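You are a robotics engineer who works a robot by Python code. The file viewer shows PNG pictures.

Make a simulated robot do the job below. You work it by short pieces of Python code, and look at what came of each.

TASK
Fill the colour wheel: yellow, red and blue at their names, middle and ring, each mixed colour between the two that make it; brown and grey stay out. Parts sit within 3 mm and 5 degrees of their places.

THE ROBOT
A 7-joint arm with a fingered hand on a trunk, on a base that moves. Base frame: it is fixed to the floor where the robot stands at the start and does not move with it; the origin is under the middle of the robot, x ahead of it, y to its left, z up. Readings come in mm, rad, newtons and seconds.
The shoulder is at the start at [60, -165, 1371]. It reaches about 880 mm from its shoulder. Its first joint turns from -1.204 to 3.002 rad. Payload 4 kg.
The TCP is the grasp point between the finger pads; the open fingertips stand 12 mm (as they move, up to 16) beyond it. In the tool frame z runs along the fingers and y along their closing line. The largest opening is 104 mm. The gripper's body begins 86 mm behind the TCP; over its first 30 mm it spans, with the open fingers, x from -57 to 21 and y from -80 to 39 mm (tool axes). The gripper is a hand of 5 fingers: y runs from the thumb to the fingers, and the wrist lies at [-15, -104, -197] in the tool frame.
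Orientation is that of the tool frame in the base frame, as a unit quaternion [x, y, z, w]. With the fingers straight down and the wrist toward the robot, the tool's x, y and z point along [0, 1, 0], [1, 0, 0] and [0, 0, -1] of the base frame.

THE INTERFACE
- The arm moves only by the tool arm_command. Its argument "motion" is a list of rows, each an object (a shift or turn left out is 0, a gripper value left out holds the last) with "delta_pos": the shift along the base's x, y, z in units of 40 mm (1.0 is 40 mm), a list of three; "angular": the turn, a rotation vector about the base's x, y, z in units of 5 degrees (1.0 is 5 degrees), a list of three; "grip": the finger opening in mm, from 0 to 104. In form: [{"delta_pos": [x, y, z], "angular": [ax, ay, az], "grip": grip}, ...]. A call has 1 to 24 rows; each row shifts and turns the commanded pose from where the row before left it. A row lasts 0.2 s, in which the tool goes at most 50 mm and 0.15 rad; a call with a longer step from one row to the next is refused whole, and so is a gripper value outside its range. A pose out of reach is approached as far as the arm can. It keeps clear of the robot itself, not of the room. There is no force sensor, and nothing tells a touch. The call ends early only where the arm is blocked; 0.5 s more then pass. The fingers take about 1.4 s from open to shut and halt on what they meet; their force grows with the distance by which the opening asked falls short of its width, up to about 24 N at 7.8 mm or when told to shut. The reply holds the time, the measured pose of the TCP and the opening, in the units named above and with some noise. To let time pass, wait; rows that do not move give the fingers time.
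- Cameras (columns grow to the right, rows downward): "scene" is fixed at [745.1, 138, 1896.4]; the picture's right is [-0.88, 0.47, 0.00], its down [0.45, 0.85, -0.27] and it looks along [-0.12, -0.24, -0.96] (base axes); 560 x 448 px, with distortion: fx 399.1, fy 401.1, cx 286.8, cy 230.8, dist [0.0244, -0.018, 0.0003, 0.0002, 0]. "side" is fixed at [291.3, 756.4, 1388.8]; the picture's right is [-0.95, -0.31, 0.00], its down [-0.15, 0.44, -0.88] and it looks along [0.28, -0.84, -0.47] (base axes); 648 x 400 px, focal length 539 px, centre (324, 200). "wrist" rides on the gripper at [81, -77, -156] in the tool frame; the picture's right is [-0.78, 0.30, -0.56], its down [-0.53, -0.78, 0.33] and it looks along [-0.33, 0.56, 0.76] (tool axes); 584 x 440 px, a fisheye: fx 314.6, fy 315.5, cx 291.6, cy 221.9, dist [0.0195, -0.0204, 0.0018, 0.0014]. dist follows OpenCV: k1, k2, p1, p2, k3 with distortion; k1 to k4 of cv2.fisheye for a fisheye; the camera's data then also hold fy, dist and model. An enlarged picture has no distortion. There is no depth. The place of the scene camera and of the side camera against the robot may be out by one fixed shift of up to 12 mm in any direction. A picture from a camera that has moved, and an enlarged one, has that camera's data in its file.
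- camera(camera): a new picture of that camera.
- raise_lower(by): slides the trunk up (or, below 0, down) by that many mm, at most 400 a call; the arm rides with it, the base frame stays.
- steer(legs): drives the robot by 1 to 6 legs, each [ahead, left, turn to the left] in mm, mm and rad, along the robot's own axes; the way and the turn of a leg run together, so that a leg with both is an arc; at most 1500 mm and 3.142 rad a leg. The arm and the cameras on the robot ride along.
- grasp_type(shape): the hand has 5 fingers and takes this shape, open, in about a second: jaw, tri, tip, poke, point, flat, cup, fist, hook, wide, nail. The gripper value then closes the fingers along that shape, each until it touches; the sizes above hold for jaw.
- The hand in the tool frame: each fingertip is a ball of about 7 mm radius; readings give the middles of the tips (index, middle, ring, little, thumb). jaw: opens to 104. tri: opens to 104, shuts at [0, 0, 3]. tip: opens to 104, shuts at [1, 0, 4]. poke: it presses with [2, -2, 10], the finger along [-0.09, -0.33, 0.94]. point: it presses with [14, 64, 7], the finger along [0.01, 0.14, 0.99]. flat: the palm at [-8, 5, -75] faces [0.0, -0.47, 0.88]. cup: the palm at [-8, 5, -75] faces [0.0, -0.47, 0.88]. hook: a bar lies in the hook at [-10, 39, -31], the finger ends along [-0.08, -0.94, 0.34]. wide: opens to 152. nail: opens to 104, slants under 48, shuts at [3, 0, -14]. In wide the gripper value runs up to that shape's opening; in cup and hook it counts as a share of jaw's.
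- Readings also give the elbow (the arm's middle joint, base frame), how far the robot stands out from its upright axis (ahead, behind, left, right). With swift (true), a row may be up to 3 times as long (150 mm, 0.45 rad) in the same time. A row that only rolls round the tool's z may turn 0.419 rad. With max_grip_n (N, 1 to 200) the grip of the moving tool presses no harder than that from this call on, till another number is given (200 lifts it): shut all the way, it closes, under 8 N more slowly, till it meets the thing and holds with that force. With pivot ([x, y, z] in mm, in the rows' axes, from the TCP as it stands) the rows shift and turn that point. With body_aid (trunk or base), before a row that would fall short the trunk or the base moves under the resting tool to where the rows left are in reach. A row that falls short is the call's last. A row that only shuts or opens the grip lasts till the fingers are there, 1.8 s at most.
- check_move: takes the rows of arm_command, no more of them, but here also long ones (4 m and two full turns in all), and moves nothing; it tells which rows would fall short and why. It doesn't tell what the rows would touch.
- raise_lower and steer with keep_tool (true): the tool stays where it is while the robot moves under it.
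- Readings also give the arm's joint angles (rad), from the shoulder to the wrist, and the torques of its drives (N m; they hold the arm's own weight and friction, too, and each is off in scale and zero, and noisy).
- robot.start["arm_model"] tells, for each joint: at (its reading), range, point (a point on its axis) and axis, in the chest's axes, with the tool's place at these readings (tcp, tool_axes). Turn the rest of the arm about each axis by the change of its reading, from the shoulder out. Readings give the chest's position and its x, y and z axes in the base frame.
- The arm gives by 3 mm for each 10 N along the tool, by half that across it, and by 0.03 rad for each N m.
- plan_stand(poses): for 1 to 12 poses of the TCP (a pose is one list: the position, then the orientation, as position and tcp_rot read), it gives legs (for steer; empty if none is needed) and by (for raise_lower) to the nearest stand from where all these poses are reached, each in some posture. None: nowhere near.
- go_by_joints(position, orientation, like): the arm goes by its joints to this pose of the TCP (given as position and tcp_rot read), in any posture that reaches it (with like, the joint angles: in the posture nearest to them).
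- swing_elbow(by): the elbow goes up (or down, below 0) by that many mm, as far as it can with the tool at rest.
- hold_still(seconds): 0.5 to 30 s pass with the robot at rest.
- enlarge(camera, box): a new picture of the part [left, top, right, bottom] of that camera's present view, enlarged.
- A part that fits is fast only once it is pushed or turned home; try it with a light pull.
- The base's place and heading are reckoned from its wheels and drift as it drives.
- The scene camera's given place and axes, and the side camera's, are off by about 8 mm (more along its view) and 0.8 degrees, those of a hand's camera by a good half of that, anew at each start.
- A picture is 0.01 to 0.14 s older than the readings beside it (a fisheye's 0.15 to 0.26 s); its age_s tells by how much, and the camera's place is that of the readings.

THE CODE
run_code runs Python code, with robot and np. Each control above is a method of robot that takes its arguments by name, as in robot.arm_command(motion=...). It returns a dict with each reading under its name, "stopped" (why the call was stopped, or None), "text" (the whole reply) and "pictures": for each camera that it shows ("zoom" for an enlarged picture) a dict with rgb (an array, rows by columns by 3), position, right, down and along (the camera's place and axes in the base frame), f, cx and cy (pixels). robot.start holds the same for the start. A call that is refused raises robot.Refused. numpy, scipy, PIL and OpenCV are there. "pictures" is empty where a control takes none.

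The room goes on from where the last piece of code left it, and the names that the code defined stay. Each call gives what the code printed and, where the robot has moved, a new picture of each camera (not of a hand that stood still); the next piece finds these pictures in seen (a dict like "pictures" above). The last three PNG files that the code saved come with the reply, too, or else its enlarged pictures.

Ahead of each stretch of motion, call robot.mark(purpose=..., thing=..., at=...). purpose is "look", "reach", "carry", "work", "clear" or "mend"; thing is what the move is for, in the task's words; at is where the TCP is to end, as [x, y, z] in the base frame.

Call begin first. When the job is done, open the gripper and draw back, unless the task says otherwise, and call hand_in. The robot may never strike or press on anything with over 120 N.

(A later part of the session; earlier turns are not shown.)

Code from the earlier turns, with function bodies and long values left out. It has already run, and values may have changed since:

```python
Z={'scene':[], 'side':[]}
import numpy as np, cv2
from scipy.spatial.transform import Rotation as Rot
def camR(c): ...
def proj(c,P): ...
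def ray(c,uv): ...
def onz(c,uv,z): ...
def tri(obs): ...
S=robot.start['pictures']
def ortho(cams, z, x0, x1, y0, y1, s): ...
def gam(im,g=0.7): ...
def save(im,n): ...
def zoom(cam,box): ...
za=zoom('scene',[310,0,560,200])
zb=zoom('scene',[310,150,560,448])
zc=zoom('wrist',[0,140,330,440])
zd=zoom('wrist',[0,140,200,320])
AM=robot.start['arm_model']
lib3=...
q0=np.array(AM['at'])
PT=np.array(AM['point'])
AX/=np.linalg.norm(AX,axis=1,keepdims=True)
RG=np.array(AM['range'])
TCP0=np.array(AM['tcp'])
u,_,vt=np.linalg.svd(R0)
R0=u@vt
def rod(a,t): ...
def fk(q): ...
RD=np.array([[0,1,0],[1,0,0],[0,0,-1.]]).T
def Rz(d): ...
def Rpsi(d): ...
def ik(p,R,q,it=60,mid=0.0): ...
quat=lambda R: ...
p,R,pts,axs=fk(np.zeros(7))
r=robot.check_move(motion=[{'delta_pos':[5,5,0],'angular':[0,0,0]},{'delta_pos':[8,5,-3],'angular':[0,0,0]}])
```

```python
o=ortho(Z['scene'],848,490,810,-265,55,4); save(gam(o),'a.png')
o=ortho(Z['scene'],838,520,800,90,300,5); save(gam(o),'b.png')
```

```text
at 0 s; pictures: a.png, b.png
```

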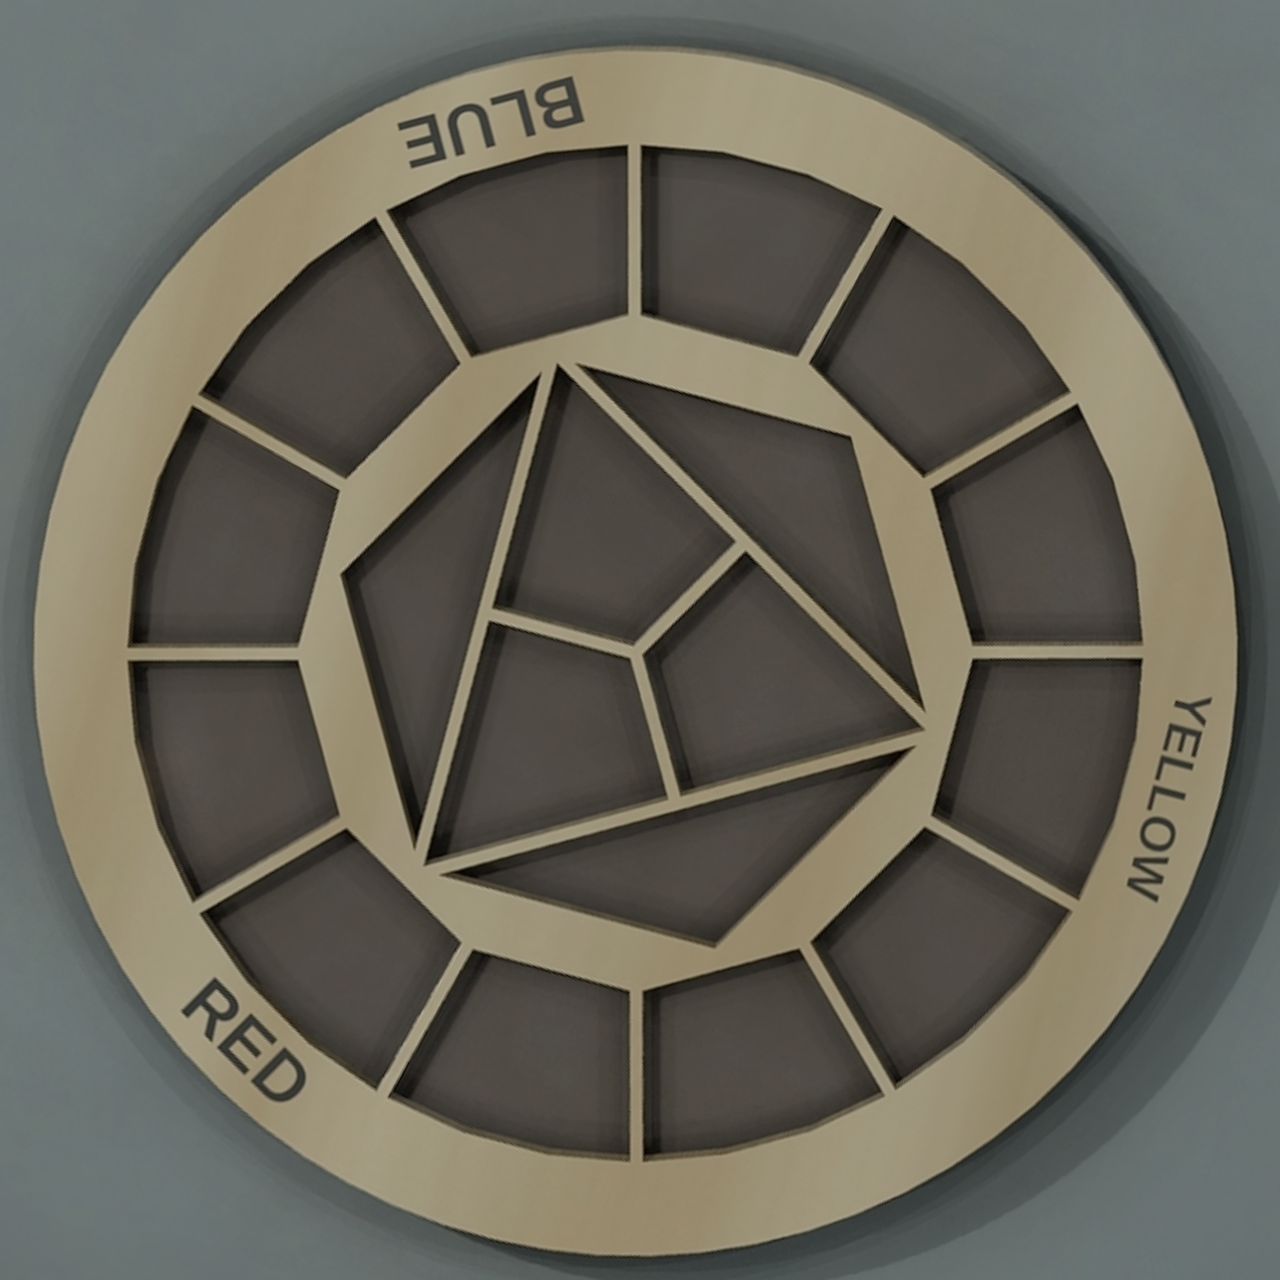

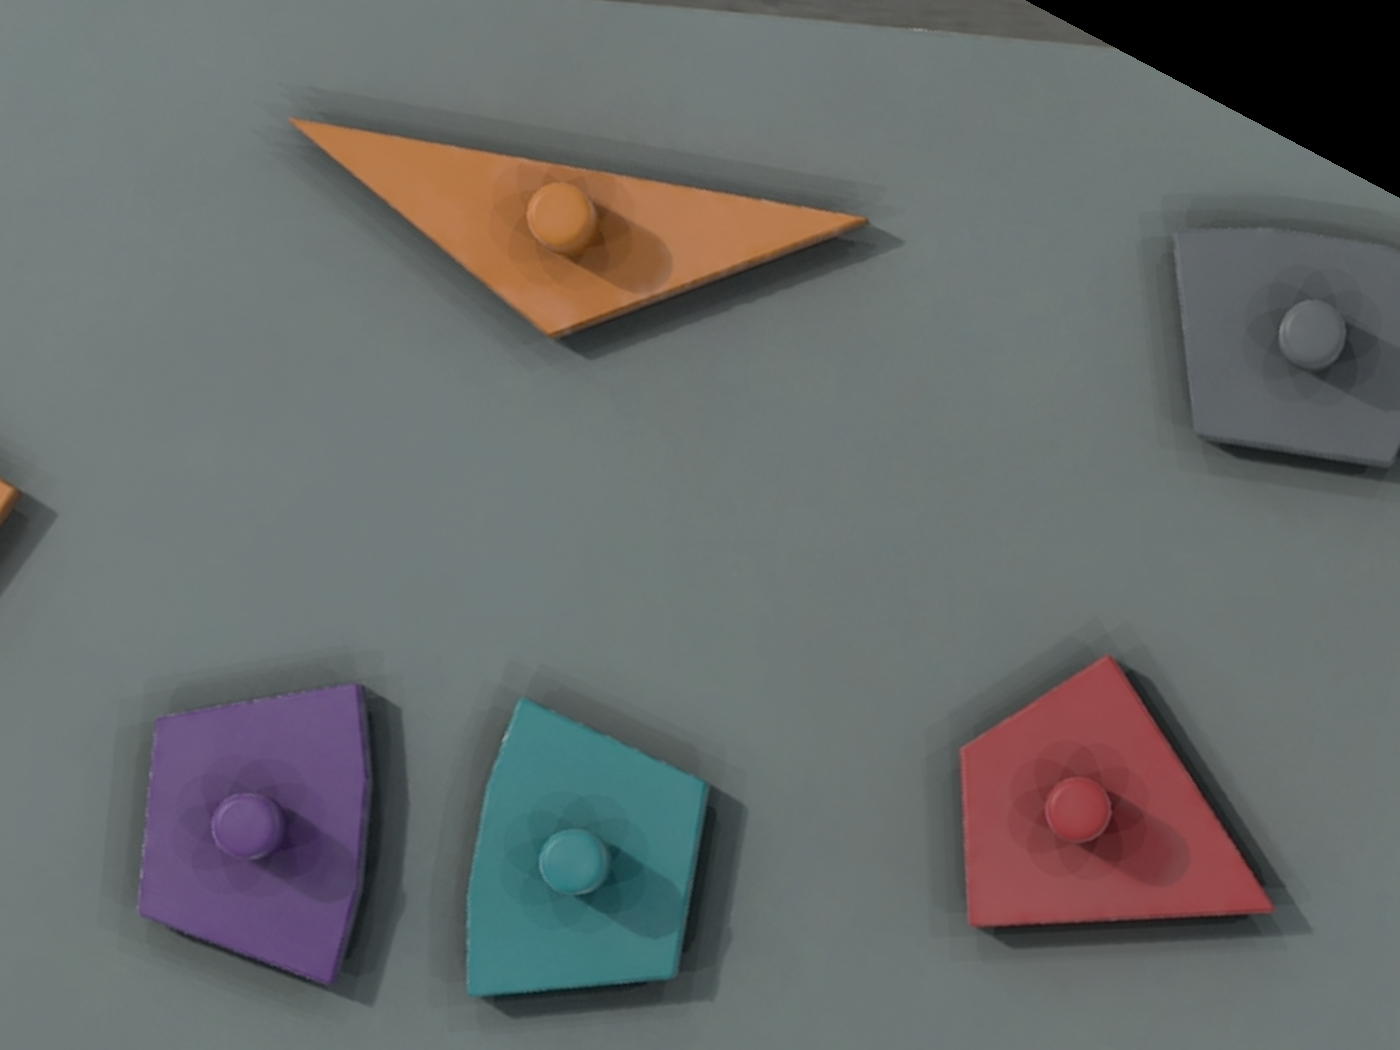

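```python
lib4=r'''
NRM={'ring':[0,10,105,180,255,350],'kite':[60,150,210,300],'tri':[30,180,330]}
IDX={'ring':[0,1,2,3,2,1],'kite':[0,1,1,0],'tri':[0,1,0]}
NV={k:np.c_[np.cos(np.radians(v)),np.sin(np.radians(v))] for k,v in NRM.items()}
_PM={}
for _k,_n in NV.items():
    m=len(_n); M=np.zeros((m,2,m))
    for i in range(m):
        Ai=np.linalg.inv(np.array([_n[i-1],_n[i]])); M[i,:,i-1]+=Ai[:,0]; M[i,:,i]+=Ai[:,1]
    _PM[_k]=M
def poly(kind,off):
    # vertex i is the start of edge i
    return _PM[kind]@np.asarray(off,float)[IDX[kind]]
SLOTS=[('ring',30*k) for k in range(12)]+[('kite',120*k) for k in range(3)]+[('tri',60+120*k) for k in range(3)]
'''
open('lib4.py','w').write(lib4); exec(lib4)
# name: kind, rough x,y,outward angle, slot angle from YELLOW (ccw)
PC={'yellow':('ring',875,100,-75,0),'yellow-green':('ring',398,-250,113,30),'green':('ring',870,-215,160,60),'blue-green':('ring',635,130,170,90),
'blue':('ring',402,-178,75,120),'blue-violet':('ring',877,-83,-12,150),'violet':('ring',570,135,-5,180),'red-violet':('ring',500,-330,-5,210),
'red':('ring',875,200,190,240),'red-orange':('ring',720,-380,97,270),'orange':('ring',487,195,-45,300),'yellow-orange':('ring',805,-345,180,330),
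'yellow kite':('kite',402,-355,25,0),'blue kite':('kite',428,60,95,120),'red kite':('kite',737,138,-28,240),
'green tri':('tri',402,-70,-10,60),'violet tri':('tri',870,-357,170,180),'orange tri':('tri',632,257,-100,300),
'brown':('ring',574,-350,35,None),'grey':('ring',782,232,80,None)}
P={'sh_ring':np.array([20.7,22.3,24.8,22.2]),'sh_kite':np.array([22.2,22.4]),'sh_tri':np.array([20.2,10.6]),
   'pk_ring':np.array([126.5,126.5,-1.6,-82.]),'pk_kite':np.array([37.4,-1.6]),'pk_tri':np.array([66,-40.6]),
   'board':np.array([649,-102.,-15]),'zt':np.array([828.]),'hb':np.array([20.]),'th':np.array([10.]),'kr':np.array([6.7]),'kh':np.array([20.]),'rb':np.array([150.5]),'pd':np.array([6.])}
Z['scene'].append(zoom('scene',[205,350,298,424])); Z['scene'].append(zoom('scene',[260,350,353,424]))
from scipy.optimize import minimize
from scipy import ndimage as ndi
for n,(k,x,y,a,sl) in PC.items():
    s=3; o=ortho(Z['scene'],838,x-70,x+70,y-70,y+70,s).astype(float)
    ch=o/(o.sum(-1,keepdims=True)+1); 
    V=poly(k,P['sh_'+k]); nv=NV[k]
    g=cv2.GaussianBlur(o.astype(np.float32),(0,0),3); gx=cv2.Sobel(g,-1,1,0); gy=cv2.Sobel(g,-1,0,1); mag=np.sqrt((gx**2+gy**2).sum(-1))
    pts=np.concatenate([V[i]+np.linspace(0,1,int(np.linalg.norm(V[(i+1)%len(V)]-V[i])),endpoint=False)[:,None]*(V[(i+1)%len(V)]-V[i]) for i in range(len(V))])
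    def cost(v):
        q=pts@Rz(v[2])[:2,:2].T+v[:2]
        return -np.sqrt(ndi.map_coordinates(mag,[(70-q[:,1])*s-0.5,(q[:,0]+70)*s-0.5],order=1)).mean()
    best=min(([dx,dy,a+da] for dx in range(-6,7,2) for dy in range(-6,7,2) for da in range(-15,16,3)),key=lambda v:cost(np.array(v,float)))
    v=minimize(cost,np.array(best,float),method='Powell').x
    P['p_'+n]=np.array([x+v[0],y+v[1],v[2]]); print(n,P['p_'+n].round(1))
o=gam(ortho(Z['scene'],838,320,1000,-480,330,1.5)).copy()
for n,(k,*_) in PC.items():
    v=P['p_'+n]; q=poly(k,P['sh_'+k])@Rz(v[2])[:2,:2].T+v[:2]
    cv2.polylines(o,[np.c_[(q[:,0]-320)*1.5,(330-q[:,1])*1.5].round().astype(np.int32)],True,(255,255,255),1)
save(o,'a.png')
```

```text
yellow [874.8 102.  -74.1]
yellow-green [ 399.6 -249.8  112.4]
green [ 869.7 -215.5  157.5]
blue-green [635.9 127.7 170.4]
blue [ 403.2 -178.3   73.4]
blue-violet [876.4 -82.4 -12.6]
violet [571.7 134.9  -5.1]
red-violet [ 500.8 -331.5   -3.2]
red [873.6 199.3 189.5]
red-orange [ 722.4 -380.2   95.9]
orange [489.3 193.2 -45.5]
yellow-orange [ 803.9 -346.3  180.8]
yellow kite [ 403.1 -355.4   25.5]
blue kite [430.   60.6  99.1]
red kite [735.2 138.2 -27.1]
green tri [402.2 -70.6 -10.4]
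violet tri [ 870.4 -353.   168.9]
orange tri [633.7 255.8 -99.8]
brown [ 574.6 -351.5   34.4]
grey [781.9 232.   81.3]
at 0 s; pictures: a.png
```

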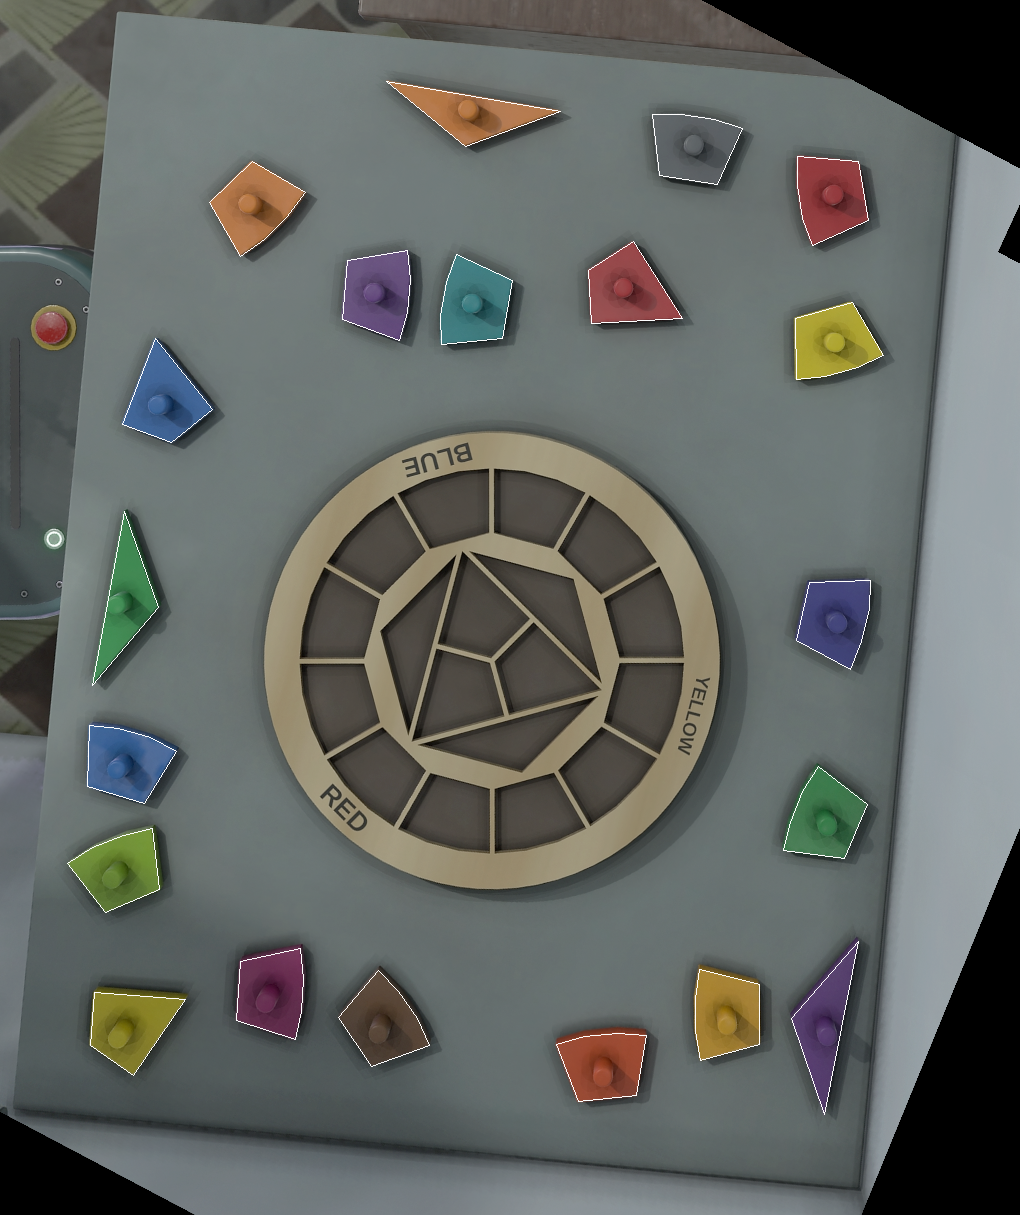

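```python
lib5=r'''
from scipy import ndimage as ndi
NS={'ring':[4,4,8,8,8,4],'kite':[12,7,7,12],'tri':[12,20,12]}
def _tab(kind):
    ei=np.concatenate([[i]*n for i,n in enumerate(NS[kind])]); fr=np.concatenate([np.linspace(0.15,0.85,n) for n in NS[kind]]); return ei,fr
TAB={k:_tab(k) for k in NS}
def edge_samples(kind,off):
    V=poly(kind,off); ei,fr=TAB[kind]; A=V[ei]+fr[:,None]*(np.roll(V,-1,0)[ei]-V[ei]); return A,NV[kind][ei]
def z3(A,z): return np.c_[A,np.full(len(A),z)]
_ka=np.radians(np.arange(0,360,20)); _KC=np.c_[np.cos(_ka),np.sin(_ka)]
def piece_geom(P,kind):
    # local frame: origin on the knob axis at the piece's underside. returns A, N(outward), E, rad, type
    A,N=edge_samples(kind,P['sh_'+kind]); th=P['th'][0]; kr=P['kr'][0]; kh=P['kh'][0]; m=len(A)
    E=np.c_[-N[:,1],N[:,0]]
    hs=th+kh*np.linspace(0.2,0.8,6); ax=np.c_[np.zeros((6,2)),hs]; up=np.tile([0,0,1.],(6,1))
    AA=np.vstack([z3(A,th),z3(A,0),ax,ax,z3(_KC*(kr-1.2),th+kh-1.2)])
    EE=np.vstack([z3(E,0),z3(E,0),up,-up,z3(np.c_[-_KC[:,1],_KC[:,0]],0)])
    NN=np.vstack([z3(N,0),z3(N,0),up*0,up*0,z3(_KC,0)])
    rad=np.r_[np.zeros(2*m),np.full(12,kr),np.full(len(_KC),1.2)]
    ty=np.r_[np.zeros(m),np.ones(m),np.full(12,2),np.full(len(_KC),3)].astype(int)
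    return AA,NN,EE,rad,ty
_ba=np.radians(np.arange(0,360,3)); _BC=np.c_[np.cos(_ba),np.sin(_ba)]
_SR=[Rz(a)[:2,:2].T for k,a in SLOTS]
_SID=np.concatenate([[i]*sum(NS[k]) for i,(k,a) in enumerate(SLOTS)])
def board_geom(P):
    es={k:edge_samples(k,P['pk_'+k]) for k in NS}
    A=np.vstack([es[k][0]@R for (k,a),R in zip(SLOTS,_SR)]); N=-np.vstack([es[k][1]@R for (k,a),R in zip(SLOTS,_SR)])
    hb=P['hb'][0]; rb=P['rb'][0]; m=len(A); c=len(_BC)
    AA=np.vstack([z3(A,hb),z3(A,hb-P['pd'][0]),z3(_BC*rb,hb),z3(_BC*rb,0)]); NN=z3(np.vstack([N,N,_BC,_BC]),0)
    EE=np.c_[-NN[:,1],NN[:,0],NN[:,2]]
    return AA,NN,EE,np.zeros(len(AA)),np.r_[np.full(m,4),np.full(m,5),np.full(c,6),np.full(c,7)]
def rv(v):
    t=np.linalg.norm(v); return np.eye(3) if t<1e-12 else rod(np.asarray(v)/t,t)
def pose_of(P,n):
    # a 3-vector lies on the table; a 6-vector is x,y,yaw,z,tilt x,tilt y (deg)
    v=P['board' if n=='board' else 'p_'+n]
    if len(v)==3: return Rz(v[2]),np.array([v[0],v[1],P['zt'][0]])
    return rv(np.radians([v[4],v[5],0]))@Rz(v[2]),np.array([v[0],v[1],v[3]])
def kind_of(n): return PC[n.split('#')[0]][0]
def geom(P,n,cache=None):
    key='board' if n=='board' else kind_of(n)
    if cache is not None and key in cache: g=cache[key]
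    else:
        g=board_geom(P) if n=='board' else piece_geom(P,key)
        if cache is not None: cache[key]=g
    R,t=pose_of(P,n)
    return g[0]@R.T+t,g[1]@R.T,g[2]@R.T,g[3],g[4]
def view_corr(P,V):
    # returns rotation that takes nominal rays to true ones, and the true camera centre
    p=V['p0']; R=np.eye(3)
    if V['cam']=='wrist':
        h=P['he']; Rt=V['Rt']; R=Rt@rv(np.radians(h[3:]))@Rt.T; p=p+Rt@h[:3]
        if 'c_'+V['name'] in P:
            c=P['c_'+V['name']]; Rc=rv(np.radians(c[3:])); R=Rc@R; p=V['pt']+Rc@(p-V['pt'])+c[:3]
        if V.get('stand') in P:
            c=P[V['stand']]; Rc=rv(np.radians(c[3:])); o=np.array([650,-100,850.]); R=Rc@R; p=o+Rc@(p-o)+c[:3]
    else:
        c=P['c_'+V['cam']]; R=rv(np.radians(c[3:])); p=p+c[:3]
    return R,p
def true_cam(P,V,c):
    R,p=view_corr(P,V); d=dict(c); d['position']=p
    for k in('right','down','along'): d[k]=R@c[k]
    return d
def hit_prism(o,X,R,t,nv,off,z0,z1,eps):
    # does the segment from X to o pass through the prism?
    a=(X-t)@R; b=(o-t)@R; d=b-a; L=np.linalg.norm(d,axis=1)
    n=np.vstack([z3(nv,0),[0,0,1],[0,0,-1]]); f=np.r_[off,z1,-z0]
    num=f-a@n.T; den=d@n.T
    with np.errstate(divide='ignore',invalid='ignore'): tt=num/den
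    lo=np.where(den<0,tt,-np.inf).max(1); hi=np.where(den>0,tt,np.inf).min(1)
    return (np.maximum(lo,eps/L)<np.minimum(hi,1))
def hit_caps(o,X,caps):
    m=np.zeros(len(X),bool); d=X-o; L=np.linalg.norm(d,axis=1); d=d/L[:,None]
    for c,r in caps:
        w=c-o; s=np.clip(d@w,0,L); m|=np.linalg.norm(w-s[:,None]*d,axis=1)<r
    return m
def visible(P,n,o,others,caps=(),grow=1.2):
    A,N,E,rad,ty=geom(P,n); d=A-o; d/=np.linalg.norm(d,axis=1,keepdims=True)
    nn=np.cross(d,E); nn/=np.linalg.norm(nn,axis=1,keepdims=True)
    face=-(N*d).sum(1)      # >0: the side face is seen
    sg=np.where(ty==3,np.sign((nn*N).sum(1)),1.0)
    X=A+(rad*sg)[:,None]*nn
    ok=np.ones(len(A),bool)
    ok&=~((ty==0)&(face>-0.02)&(face<0.2)); ok&=~((ty==1)&(face<0.02)); ok&=~((ty==3)&(face>-0.05))
    ok&=~((ty==5)&(face<0.3)); ok&=~((ty==7)&(face<0.2)); ok&=~(((ty==4)|(ty==6))&(face>-0.02)&(face<0.25))
    ok&=np.linalg.norm(np.cross(d,E),axis=1)>0.35
    th=P['th'][0]
    for m in others:
        if m=='board':
            if n!='board':
                R,t=pose_of(P,m); v=P['p_'+n]
                inb=np.hypot(*(v[:2]-t[:2]))<P['rb'][0]
                if inb: ok&=X[:,2]>t[2]+P['hb'][0]+0.3
                else: ok&=~hit_prism(o,X,R,t,_BC[::4],np.full(30,P['rb'][0]+grow),0,P['hb'][0]+grow,0)
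            continue
        R,t=pose_of(P,m); k=kind_of(m)
        if np.linalg.norm(A.mean(0)-t)>(260 if n=='board' else 160): continue
        kn=hit_prism(o,X,R,t,_KC,np.full(len(_KC),P['kr'][0]+grow),th,th+P['kh'][0]+grow,0)
        if m==n: ok&=~(kn&(ty<2)); continue
        ok&=~kn; ok&=~hit_prism(o,X,R,t,NV[k],P['sh_'+k][IDX[k]]+grow,-grow,th+grow,0)
    if len(caps): ok&=~hit_caps(o,X,caps)
    return X,E,N,sg,ty,ok,face
def prep(c):
    if '_g' not in c: c['_g']=cv2.GaussianBlur(np.sqrt(c['rgb'].astype(np.float32)/255),(0,0),0.8)
    return c['_g']
def measure(P,V,objs,others,win,thr=0.008,types=None):
    # win: search half width in mm
    R,o=view_corr(P,V); out=[]; cams=[true_cam(P,V,c) for c in V['ims']]
    for n in objs:
        X,E,N,sg,ty,ok,face=visible(P,n,o,others,V.get('caps',()))
        if types is not None: ok&=np.isin(ty,types)
        idx=np.where(ok)[0]
        if not len(idx): continue
        X=X[idx]; E=E[idx]; dist=np.linalg.norm(X-o,axis=1)
        uvs=[proj(c,X) for c in cams]; sc=[]
        for c,uv in zip(cams,uvs):
            h,w=c['rgb'].shape[:2]; mg=np.minimum(np.minimum(uv[:,0],w-uv[:,0]),np.minimum(uv[:,1],h-uv[:,1]))
            sc.append(np.where((mg>win*c['f']/dist+4)&((X-o)@c['along']>0),c['f']+np.minimum(mg,200)*0.5,-1))
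        sc=np.array(sc); bi=sc.argmax(0); good=sc.max(0)>0
        for j,c in enumerate(cams):
            s=np.where(good&(bi==j))[0]
            if not len(s): continue
            uv=uvs[j][s]; t=proj(c,X[s]+E[s]*0.5)-uv; t/=np.linalg.norm(t,axis=1,keepdims=True); nr=np.c_[-t[:,1],t[:,0]]
            W=np.maximum(win*c['f']/dist[s],2.0); K=int(np.ceil(W.max()*2))+2; ss=np.arange(-K,K+1)*0.5
            tw=np.linspace(-1,1,5)[None,:,None,None]*np.maximum(1.0,0.9*c['f']/dist[s])[:,None,None,None]
            G=uv[:,None,None,:]+ss[None,None,:,None]*nr[:,None,None,:]+tw*t[:,None,None,:]-0.5
            G=G.reshape(len(s),-1,2).astype(np.float32)
            pr=cv2.remap(prep(V['ims'][j]),G[...,0],G[...,1],cv2.INTER_LINEAR).reshape(len(s),5,-1,3).mean(1)
            g=pr[:,2:]-pr[:,:-2]; s2=ss[1:-1]
            if n=='board':
                side=np.sign(((proj(c,X[s]+N[idx[s]]*0.5)-uv)*nr).sum(1)); tys=ty[idx[s]]
                side=np.where(tys==5,np.sign(((proj(c,X[s]-np.array([0,0,.5]))-uv)*nr).sum(1)),side)
                mg=np.maximum(-(g@np.array([0.9,0.6,0.0]))*side[:,None],0)
                mg=np.where((tys==7)[:,None],np.linalg.norm(g,axis=2),mg)
            else:
                lum=g.mean(2,keepdims=True); mg=np.sqrt(((g-lum)**2).sum(2)*2.5+lum[...,0]**2*1.5)
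            sc2=mg*np.exp(-0.5*(s2[None]/(W[:,None]*0.9))**2)*(np.abs(s2[None])<=W[:,None])
            pk=np.zeros_like(mg,bool); pk[:,1:-1]=(mg[:,1:-1]>=mg[:,2:])&(mg[:,1:-1]>=mg[:,:-2])
            k=(sc2*pk).argmax(1); r=np.arange(len(s)); k=np.clip(k,1,mg.shape[1]-2)
            a,b,cc=mg[r,k-1],mg[r,k],mg[r,k+1]; off=s2[k]+0.5*np.clip(0.5*(a-cc)/np.minimum(a-2*b+cc,-1e-9),-1,1)
            keep=(b>thr)&pk[r,k]&(sc2[r,k]>0)
            m=uv+off[:,None]*nr
            if keep.any(): out.append(dict(V=V,n=n,idx=idx[s][keep],d=ray(V['ims'][j],m[keep]),sg=sg[idx[s]][keep],w=np.full(keep.sum(),1.0),uv=m[keep],im=j,f=c['f'],ty=ty[idx[s]][keep],sig=np.hypot(0.35*dist[s][keep]/c['f'],0.08)/dist[s][keep]))
    return out
def merge(obs):
    D={}
    for o in obs: D.setdefault((id(o['V']),o['n']),[]).append(o)
    return [dict(V=l[0]['V'],n=l[0]['n'],**{k:np.concatenate([o[k] for o in l]) for k in('idx','d','sg','ty','sig')}) for l in D.values()]
def resid(P,obs,mm=False):
    cache={}; G={}; C={}; out=[]
    for ob in obs:
        n=ob['n']; V=ob['V']
        if n not in G: G[n]=geom(P,n,cache)
        if id(V) not in C: C[id(V)]=view_corr(P,V)
        R,o=C[id(V)]; A,N,E,rad,ty=G[n]; i=ob['idx']; d=ob['d']@R.T; e=E[i]
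        nn=np.c_[d[:,1]*e[:,2]-d[:,2]*e[:,1],d[:,2]*e[:,0]-d[:,0]*e[:,2],d[:,0]*e[:,1]-d[:,1]*e[:,0]]; nn/=np.sqrt((nn*nn).sum(1))[:,None]
        w=A[i]-o; r=(w*nn).sum(1)+rad[i]*ob['sg']
        out.append(r if mm else r/np.sqrt((w*w).sum(1))/ob['sig'])
    return out
def solve(P,obs,free,prior=None,it=5,c=1.5,extra=None,wscale=0.3):
    # prior: name -> (mean, sigma). Gauss-Newton with Cauchy weights
    prior=prior or {}; obs=merge(obs); P={k:v.copy() for k,v in P.items()}
    sl={}; a=0
    for k in free: sl[k]=slice(a,a+len(P[k])); a+=len(P[k])
    ends=np.cumsum([0]+[len(o['idx']) for o in obs])
    def dep(k,ob):
        if k.startswith('p_'): return ob['n']==k[2:]
        if k.startswith('c_'): return ob['V']['name']==k[2:] or ob['V']['cam']==k[2:]
        if k=='he' or k.startswith('st'): return ob['V']['cam']=='wrist'
        if k.startswith('sh_'): return ob['n']!='board' and kind_of(ob['n'])==k[3:]
        if k in('board','hb','rb','pd') or k.startswith('pk_'): return ob['n']=='board'
        return True
    for _ in range(it):
        r=np.concatenate(resid(P,obs)); w=wscale/np.sqrt(1+(r/c)**2); J=np.zeros((len(r),a))
        ex=extra(P) if extra else np.zeros(0); Je=np.zeros((len(ex),a))
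        for k in free:
            ii=[i for i,ob in enumerate(obs) if dep(k,ob)]; sub=[obs[i] for i in ii]
            rows=np.concatenate([np.arange(ends[i],ends[i+1]) for i in ii]) if ii else None
            for j in range(len(P[k])):
                P[k][j]+=1e-4
                if ii: J[rows,sl[k].start+j]=(np.concatenate(resid(P,sub))-r[rows])/1e-4
                if extra: Je[:,sl[k].start+j]=(extra(P)-ex)/1e-4
                P[k][j]-=1e-4
        Jw=J*w[:,None]; H=Jw.T@Jw+Je.T@Je+1e-4*np.eye(a); g=Jw.T@(r*w)+Je.T@ex
        for k,(m,s) in prior.items():
            if k in sl:
                s=np.broadcast_to(np.asarray(s,float),P[k].shape); i=np.arange(sl[k].start,sl[k].stop); H[i,i]+=1/s**2; g[i]+=(P[k]-m)/s**2
        dx=-np.linalg.solve(H,g)
        for k in free: P[k]+=dx[sl[k]]
        if np.abs(dx).max()<0.003: break
    sd=np.sqrt(np.diag(np.linalg.inv(H)))
    return P,{k:sd[sl[k]] for k in free}
def stats(P,obs):
    obs=merge(obs); rs=resid(P,obs,True); D={}
    for ob,r in zip(obs,rs): D.setdefault((ob['V']['name'],'board' if ob['n']=='board' else 'pc'),[]).append(r)
    return {k:(len(np.concatenate(v)),round(float(np.median(np.abs(np.concatenate(v)))),3)) for k,v in D.items()}
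def overlay(P,V,j,objs,others,obs=None,s=2,g=0.65):
    c=true_cam(P,V,V['ims'][j]); im=cv2.resize(gam(c['rgb'],g),None,fx=s,fy=s,interpolation=cv2.INTER_CUBIC)
    for n in objs:
        X,E,N,sg,ty,ok,face=visible(P,n,c['position'],others,V.get('caps',()))
        for uv in proj(c,X[ok]):
            if np.abs(uv).max()<3000: cv2.circle(im,(int(uv[0]*s*16-8),int(uv[1]*s*16-8)),24,(255,255,255),-1,cv2.LINE_AA,4)
    for ob in obs or []:
        if ob['V'] is V and ob['im']==j:
            for uv in ob['uv']: cv2.circle(im,(int(uv[0]*s*16-8),int(uv[1]*s*16-8)),14,(255,0,0),-1,cv2.LINE_AA,4)
    return im
'''
open('lib5.py','w').write(lib5); exec(lib5)
ALL=['board']+list(PC)
Vsc=dict(name='scene',cam='scene',p0=S['scene']['position'],ims=Z['scene'])
Vsd=dict(name='side',cam='side',p0=S['side']['position'],ims=Z['side'])
wims=[zoom('wrist',b) for b in ([60,0,200,110],[160,0,300,110],[100,60,240,165],[260,30,370,150],[220,130,330,240],[200,210,300,310],[80,150,210,270],[0,90,110,200],[0,0,110,110])]
Vw0=dict(name='w0',cam='wrist',p0=S['wrist']['position'],ims=wims,Rt=Rot.from_quat(robot.start['tcp_rot']).as_matrix(),pt=np.array(robot.start['position']))
P['c_scene']=np.zeros(6); P['c_side']=np.zeros(6); P['he']=np.zeros(6)
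# rough alignment of side and wrist by knob tops
def kt(n): return np.r_[P['p_'+n][:2],858]
sidepts={'violet tri':(240.6,156.2),'yellow-orange':(264,160.9),'red-orange':(300.4,160),'violet':(274.7,299.8),'blue-green':(239.2,288.7),'red':(46*200/648*6+0.2,280+30*0.3086),'blue kite':(330+173*318/648*1.0,0)}
for n in('red','blue kite'): sidepts.pop(n)
print({n:(proj(S['side'],kt(n))-np.array(v)).round(1) for n,v in sidepts.items()})
print([ (round(c['f']),c['rgb'].shape,c.get('model')) for c in wims])
def chamfer(P,V,key,objs,c,sig,scale,types=(0,1,4,6)):
    g=cv2.GaussianBlur(np.sqrt(c['rgb'].astype(np.float32)/255),(0,0),0.7); mag=np.sqrt((cv2.Sobel(g,-1,1,0)**2+cv2.Sobel(g,-1,0,1)**2).sum(-1))
    o=view_corr(P,V)[1]; X=[]
    for n in objs:
        x,E,N,sg,ty,ok,face=visible(P,n,o,[n]); X.append(x[ok&np.isin(ty,types)][::(3 if n=='board' else 1)])
    X=np.vstack(X); Q=dict(P); v=P[key].copy()
    for s in sig:
        m=cv2.GaussianBlur(mag,(0,0),s)
        def cost(u):
            Q[key]=v+u*scale; uv=proj(true_cam(Q,V,c),X); return -ndi.map_coordinates(m,[uv[:,1]-.5,uv[:,0]-.5],order=1).mean()*(1-0.0005*((Q[key]/scale)**2).sum())
        u=minimize(cost,np.zeros(6),method='Nelder-Mead',options=dict(initial_simplex=np.vstack([np.zeros(6),np.eye(6)*0.3]),maxfev=1500,xatol=1e-3,fatol=1e-7)).x; v=v+u*scale
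    return v
P['c_side']=chamfer(P,Vsd,'c_side',ALL,S['side'],(4,2.5,1.5,0.7),np.array([8,8,8,.8,.8,.8])); print(P['c_side'])
P['he']=chamfer(P,Vw0,'he',ALL,S['wrist'],(5,3,1.5,0.7),np.array([8,8,8,.8,.8,.8])); print(P['he'])
save(overlay(P,dict(Vsd,ims=[S['side']]),0,ALL,ALL),'a.png'); save(overlay(P,dict(Vw0,ims=[S['wrist']]),0,ALL,ALL),'b.png')
```

```text
{'violet tri': array([ 1.8, -0.2]), 'yellow-orange': array([ 1.9, -0.5]), 'red-orange': array([ 1.7, -0.7]), 'violet': array([ 3.6, -3.5]), 'blue-green': array([ 4. , -2.8])}
[(683, (584, 584, 3), None), (1018, (584, 584, 3), None), (960, (584, 584, 3), None), (1223, (584, 584, 3), None), (1604, (584, 584, 3), None), (1748, (584, 584, 3), None), (1074, (584, 584, 3), None), (714, (584, 584, 3), None), (338, (584, 584, 3), None)]
[  1.75147549 -14.36986382  -8.98726889  -0.07579999   0.37805843
   0.16049237]
[-3.37039825  9.57714765 -1.60074192  0.81552056  0.53168138 -0.67213096]
at 0 s; pictures: a.png, b.png
```

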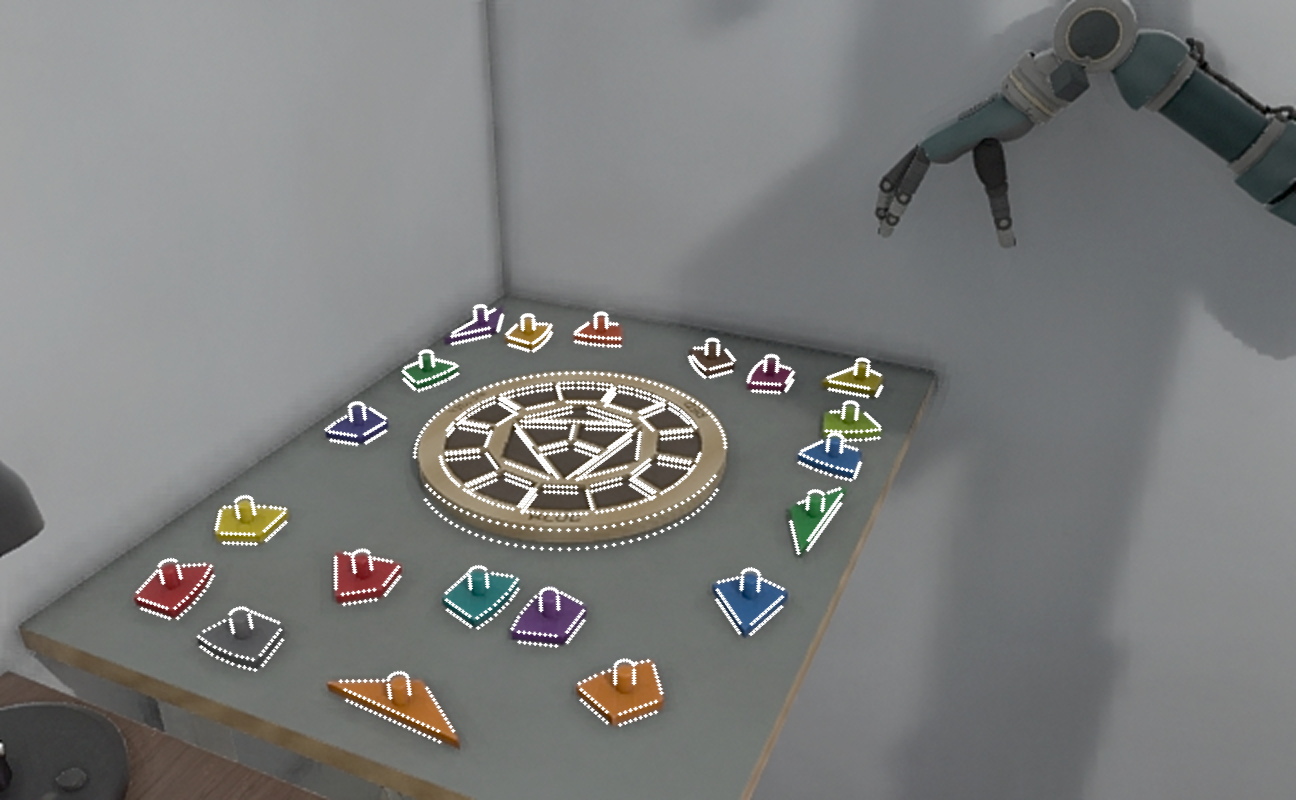

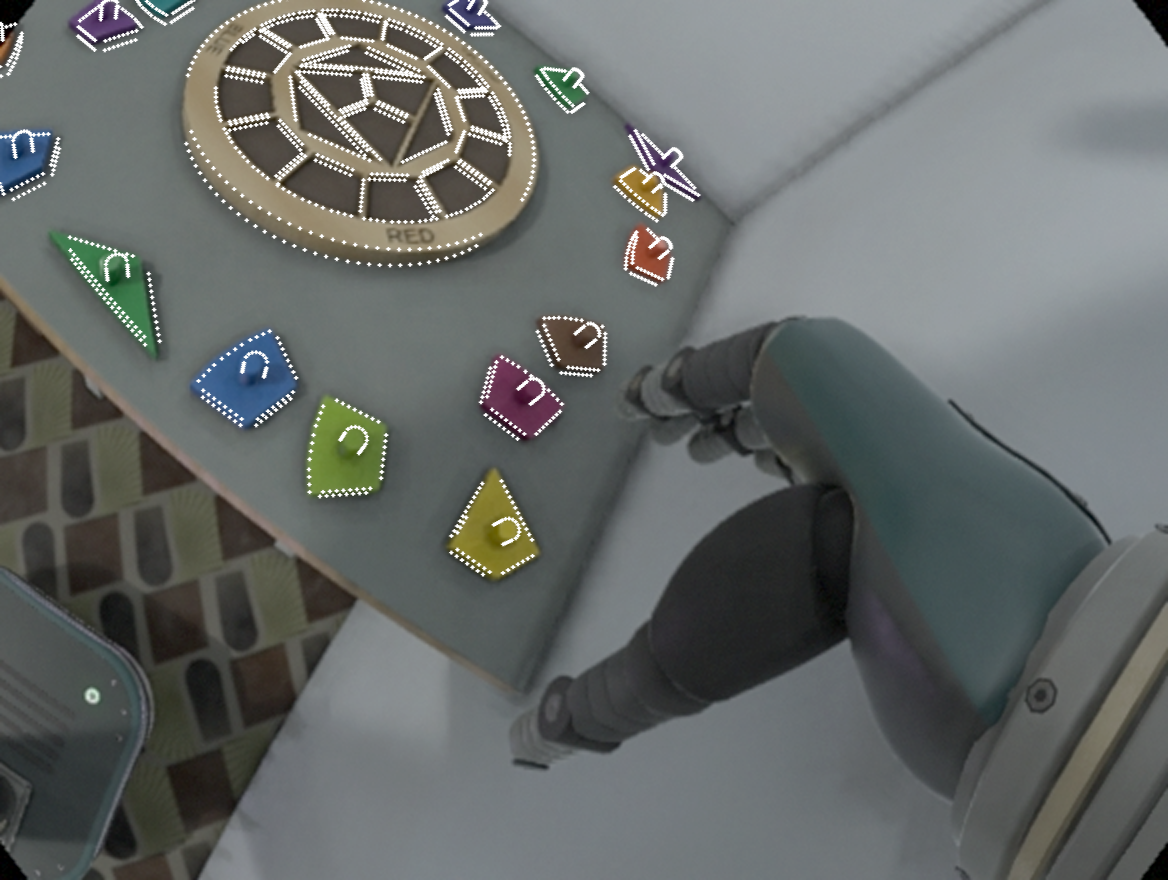

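```python
import time
t0=time.time()
PRI={'c_scene':(np.zeros(6),[8,8,10,.6,.6,.6]),'c_side':(np.zeros(6),[8,10,8,.6,.6,.6]),'he':(np.zeros(6),[3,3,4,.35,.35,.35])}
pf=['p_'+n for n in PC]
P0={k:v.copy() for k,v in P.items()}
for win,free,c in [(5,[],6),(4,[],4),(3,['th','hb','kh'],3),(2.5,['th','hb','kh','kr','pd'],2)]:
    obs=measure(P,Vsc,ALL,ALL,min(win,2.0))+measure(P,Vsd,ALL,ALL,win)+measure(P,Vw0,ALL,ALL,win)
    P,sd=solve(P,obs,['c_scene','c_side','he','zt','board','rb']+pf+free,PRI,it=3,c=c)
    print(win,stats(P,obs),{k:P[k].round(2) for k in('c_scene','c_side','he','zt','th','hb','kh','kr','pd')},time.time()-t0)
```

```text
5 {('scene', 'board'): (181, 0.477), ('scene', 'pc'): (1084, 0.275), ('side', 'board'): (1014, 0.553), ('side', 'pc'): (1396, 0.761), ('w0', 'board'): (979, 0.452), ('w0', 'pc'): (1112, 0.925)} {'c_scene': array([  1.83, -11.18,   6.49,   0.74,   0.46,  -0.4 ]), 'c_side': array([-3.82, -8.44, -1.28,  0.08,  0.39, -0.11]), 'he': array([ 2.34,  0.28,  0.73,  0.41,  0.37, -0.27]), 'zt': array([831.78]), 'th': array([10.]), 'hb': array([20.]), 'kh': array([20.]), 'kr': array([6.7]), 'pd': array([6.])} 1.9932401180267334
4 {('scene', 'board'): (452, 0.072), ('scene', 'pc'): (1040, 0.231), ('side', 'board'): (1026, 0.101), ('side', 'pc'): (1395, 0.619), ('w0', 'board'): (980, 0.299), ('w0', 'pc'): (1161, 0.726)} {'c_scene': array([-1.19, -4.67,  5.75,  0.3 ,  0.32, -0.34]), 'c_side': array([-3.19e+00, -1.02e+01, -1.11e+00, -1.00e-02,  4.00e-01, -1.30e-01]), 'he': array([ 1.58,  0.62,  0.65,  0.31,  0.21, -0.13]), 'zt': array([833.46]), 'th': array([10.]), 'hb': array([20.]), 'kh': array([20.]), 'kr': array([6.7]), 'pd': array([6.])} 3.557652711868286
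3 {('scene', 'board'): (476, 0.054), ('scene', 'pc'): (1037, 0.165), ('side', 'board'): (1024, 0.111), ('side', 'pc'): (1308, 0.145), ('w0', 'board'): (968, 0.15), ('w0', 'pc'): (1180, 0.283)} {'c_scene': array([-4.64, -5.66,  6.31,  0.3 ,  0.15, -0.29]), 'c_side': array([ -3.19, -12.52,  -1.22,  -0.05,   0.37,  -0.1 ]), 'he': array([ 1.92,  1.1 ,  0.71,  0.17,  0.1 , -0.07]), 'zt': array([836.7]), 'th': array([7.95]), 'hb': array([18.5]), 'kh': array([19.06]), 'kr': array([6.7]), 'pd': array([6.])} 5.250348806381226
2.5 {('scene', 'board'): (477, 0.041), ('scene', 'pc'): (1048, 0.133), ('side', 'board'): (1022, 0.039), ('side', 'pc'): (1400, 0.139), ('w0', 'board'): (972, 0.057), ('w0', 'pc'): (1321, 0.166)} {'c_scene': array([-5.96, -6.06,  7.26,  0.31,  0.06, -0.27]), 'c_side': array([ -3.43, -12.66,  -1.23,  -0.07,   0.35,  -0.07]), 'he': array([ 1.99,  1.32,  0.86,  0.12,  0.05, -0.04]), 'zt': array([837.09]), 'th': array([7.91]), 'hb': array([18.31]), 'kh': array([17.06]), 'kr': array([6.29]), 'pd': array([4.67])} 6.720021724700928
at 0 s; pictures: none, as the robot has not moved
```

```python
shp=['sh_ring','sh_kite','sh_tri','pk_ring','pk_kite','pk_tri','th','hb','kh','kr','pd','rb']
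for win,c in [(2.0,2),(1.5,1.5),(1.0,1.5)]:
    obs=measure(P,Vsc,ALL,ALL,win)+measure(P,Vsd,ALL,ALL,win)+measure(P,Vw0,ALL,ALL,win)
    P,sd=solve(P,obs,['c_scene','c_side','he','zt','board']+pf+shp,PRI,it=3,c=c)
    print(win,stats(P,obs))
for k in ['c_scene','c_side','he','zt','board']+shp: print(k,P[k].round(2),sd[k].round(2))
def slot_r(P,kind):
    nx=NV[kind][:,0]; gap=P['pk_'+kind][IDX[kind]]-P['sh_'+kind][IDX[kind]]; w=np.sqrt(NS[kind])
    s=np.linalg.lstsq(np.c_[nx,np.ones(len(nx))]*w[:,None],gap*w,rcond=None)[0]; return s[0],gap-s[0]*nx
for k in NS: print(k,slot_r(P,k))
mo=merge(obs); rs=resid(P,mo,True)
for vn in('scene','side','w0'):
    r=np.concatenate([r for r,o in zip(rs,mo) if o['V']['name']==vn]); ty=np.concatenate([o['ty'] for o in mo if o['V']['name']==vn])
    print(vn,{t:(int((ty==t).sum()),round(float(np.median(r[ty==t])),2),round(float(np.median(abs(r[ty==t]))),2)) for t in np.unique(ty)})
save(overlay(P,Vsd,12,ALL,ALL,obs),'a.png'); save(overlay(P,Vw0,4,ALL,ALL,obs),'b.png'); save(overlay(P,Vsc,13,ALL,ALL,obs),'c.png')
```

```text
2.0 {('scene', 'board'): (481, 0.035), ('scene', 'pc'): (1057, 0.08), ('side', 'board'): (1025, 0.024), ('side', 'pc'): (1408, 0.084), ('w0', 'board'): (994, 0.047), ('w0', 'pc'): (1417, 0.131)}
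1.5 {('scene', 'board'): (475, 0.033), ('scene', 'pc'): (1057, 0.079), ('side', 'board'): (1022, 0.022), ('side', 'pc'): (1410, 0.085), ('w0', 'board'): (988, 0.044), ('w0', 'pc'): (1416, 0.124)}
1.0 {('scene', 'board'): (476, 0.032), ('scene', 'pc'): (1053, 0.08), ('side', 'board'): (1017, 0.022), ('side', 'pc'): (1409, 0.081), ('w0', 'board'): (981, 0.042), ('w0', 'pc'): (1416, 0.125)}
c_scene [-2.24 -4.09 12.96  0.32  0.05 -0.27] [4.25 3.75 5.57 0.04 0.04 0.23]
c_side [-3.71 -4.96 -0.32 -0.07  0.34 -0.06] [4.26 6.91 3.43 0.01 0.01 0.23]
he [ 1.02  0.84  1.99  0.1   0.04 -0.04] [2.83 2.74 3.47 0.02 0.02 0.23]
zt [833.2] [4.8]
board [ 643.91 -107.8   -15.12] [3.6  3.   0.23]
sh_ring [21.15 22.75 25.08 22.55] [0.17 0.17 0.19 0.17]
sh_kite [22.37 23.35] [0.18 0.2 ]
sh_tri [20.08 11.32] [0.17 0.12]
pk_ring [127.59 127.59  -1.6  -82.54] [0.93 0.93 0.04 0.6 ]
pk_kite [37.8 -1.6] [0.28 0.07]
pk_tri [ 66.65 -41.01] [0.49 0.3 ]
th [7.76] [0.07]
hb [18.28] [0.14]
kh [17.1] [0.14]
kr [6.3] [0.05]
pd [4.73] [0.06]
rb [151.56] [1.11]
ring (np.float64(105.7642903531283), array([0.67429905, 0.68232331, 0.69050033, 0.67410855, 0.69050033,
       0.68232331]))
kite (np.float64(29.56521042654021), array([0.65234019, 0.65234019, 0.65234019, 0.65234019]))
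tri (np.float64(52.99908426448765), array([0.66381822, 0.66381822, 0.66381822]))
scene {np.int64(0): (488, 0.01, 0.06), np.int64(1): (310, 0.01, 0.08), np.int64(2): (108, -0.19, 0.2), np.int64(3): (147, -0.04, 0.09), np.int64(4): (373, 0.02, 0.03), np.int64(5): (23, 0.03, 0.05), np.int64(6): (80, -0.0, 0.05)}
side {np.int64(0): (623, -0.02, 0.07), np.int64(1): (374, -0.01, 0.06), np.int64(2): (239, 0.23, 0.26), np.int64(3): (173, 0.03, 0.1), np.int64(4): (619, -0.0, 0.02), np.int64(5): (246, -0.02, 0.03), np.int64(6): (108, -0.0, 0.03), np.int64(7): (44, 0.31, 0.32)}
w0 {np.int64(0): (637, -0.01, 0.11), np.int64(1): (365, 0.01, 0.07), np.int64(2): (239, 0.09, 0.23), np.int64(3): (175, 0.04, 0.16), np.int64(4): (606, -0.03, 0.04), np.int64(5): (235, 0.03, 0.05), np.int64(6): (105, -0.05, 0.05), np.int64(7): (35, 0.54, 0.61)}
at 0 s; pictures: a.png, b.png, c.png
```

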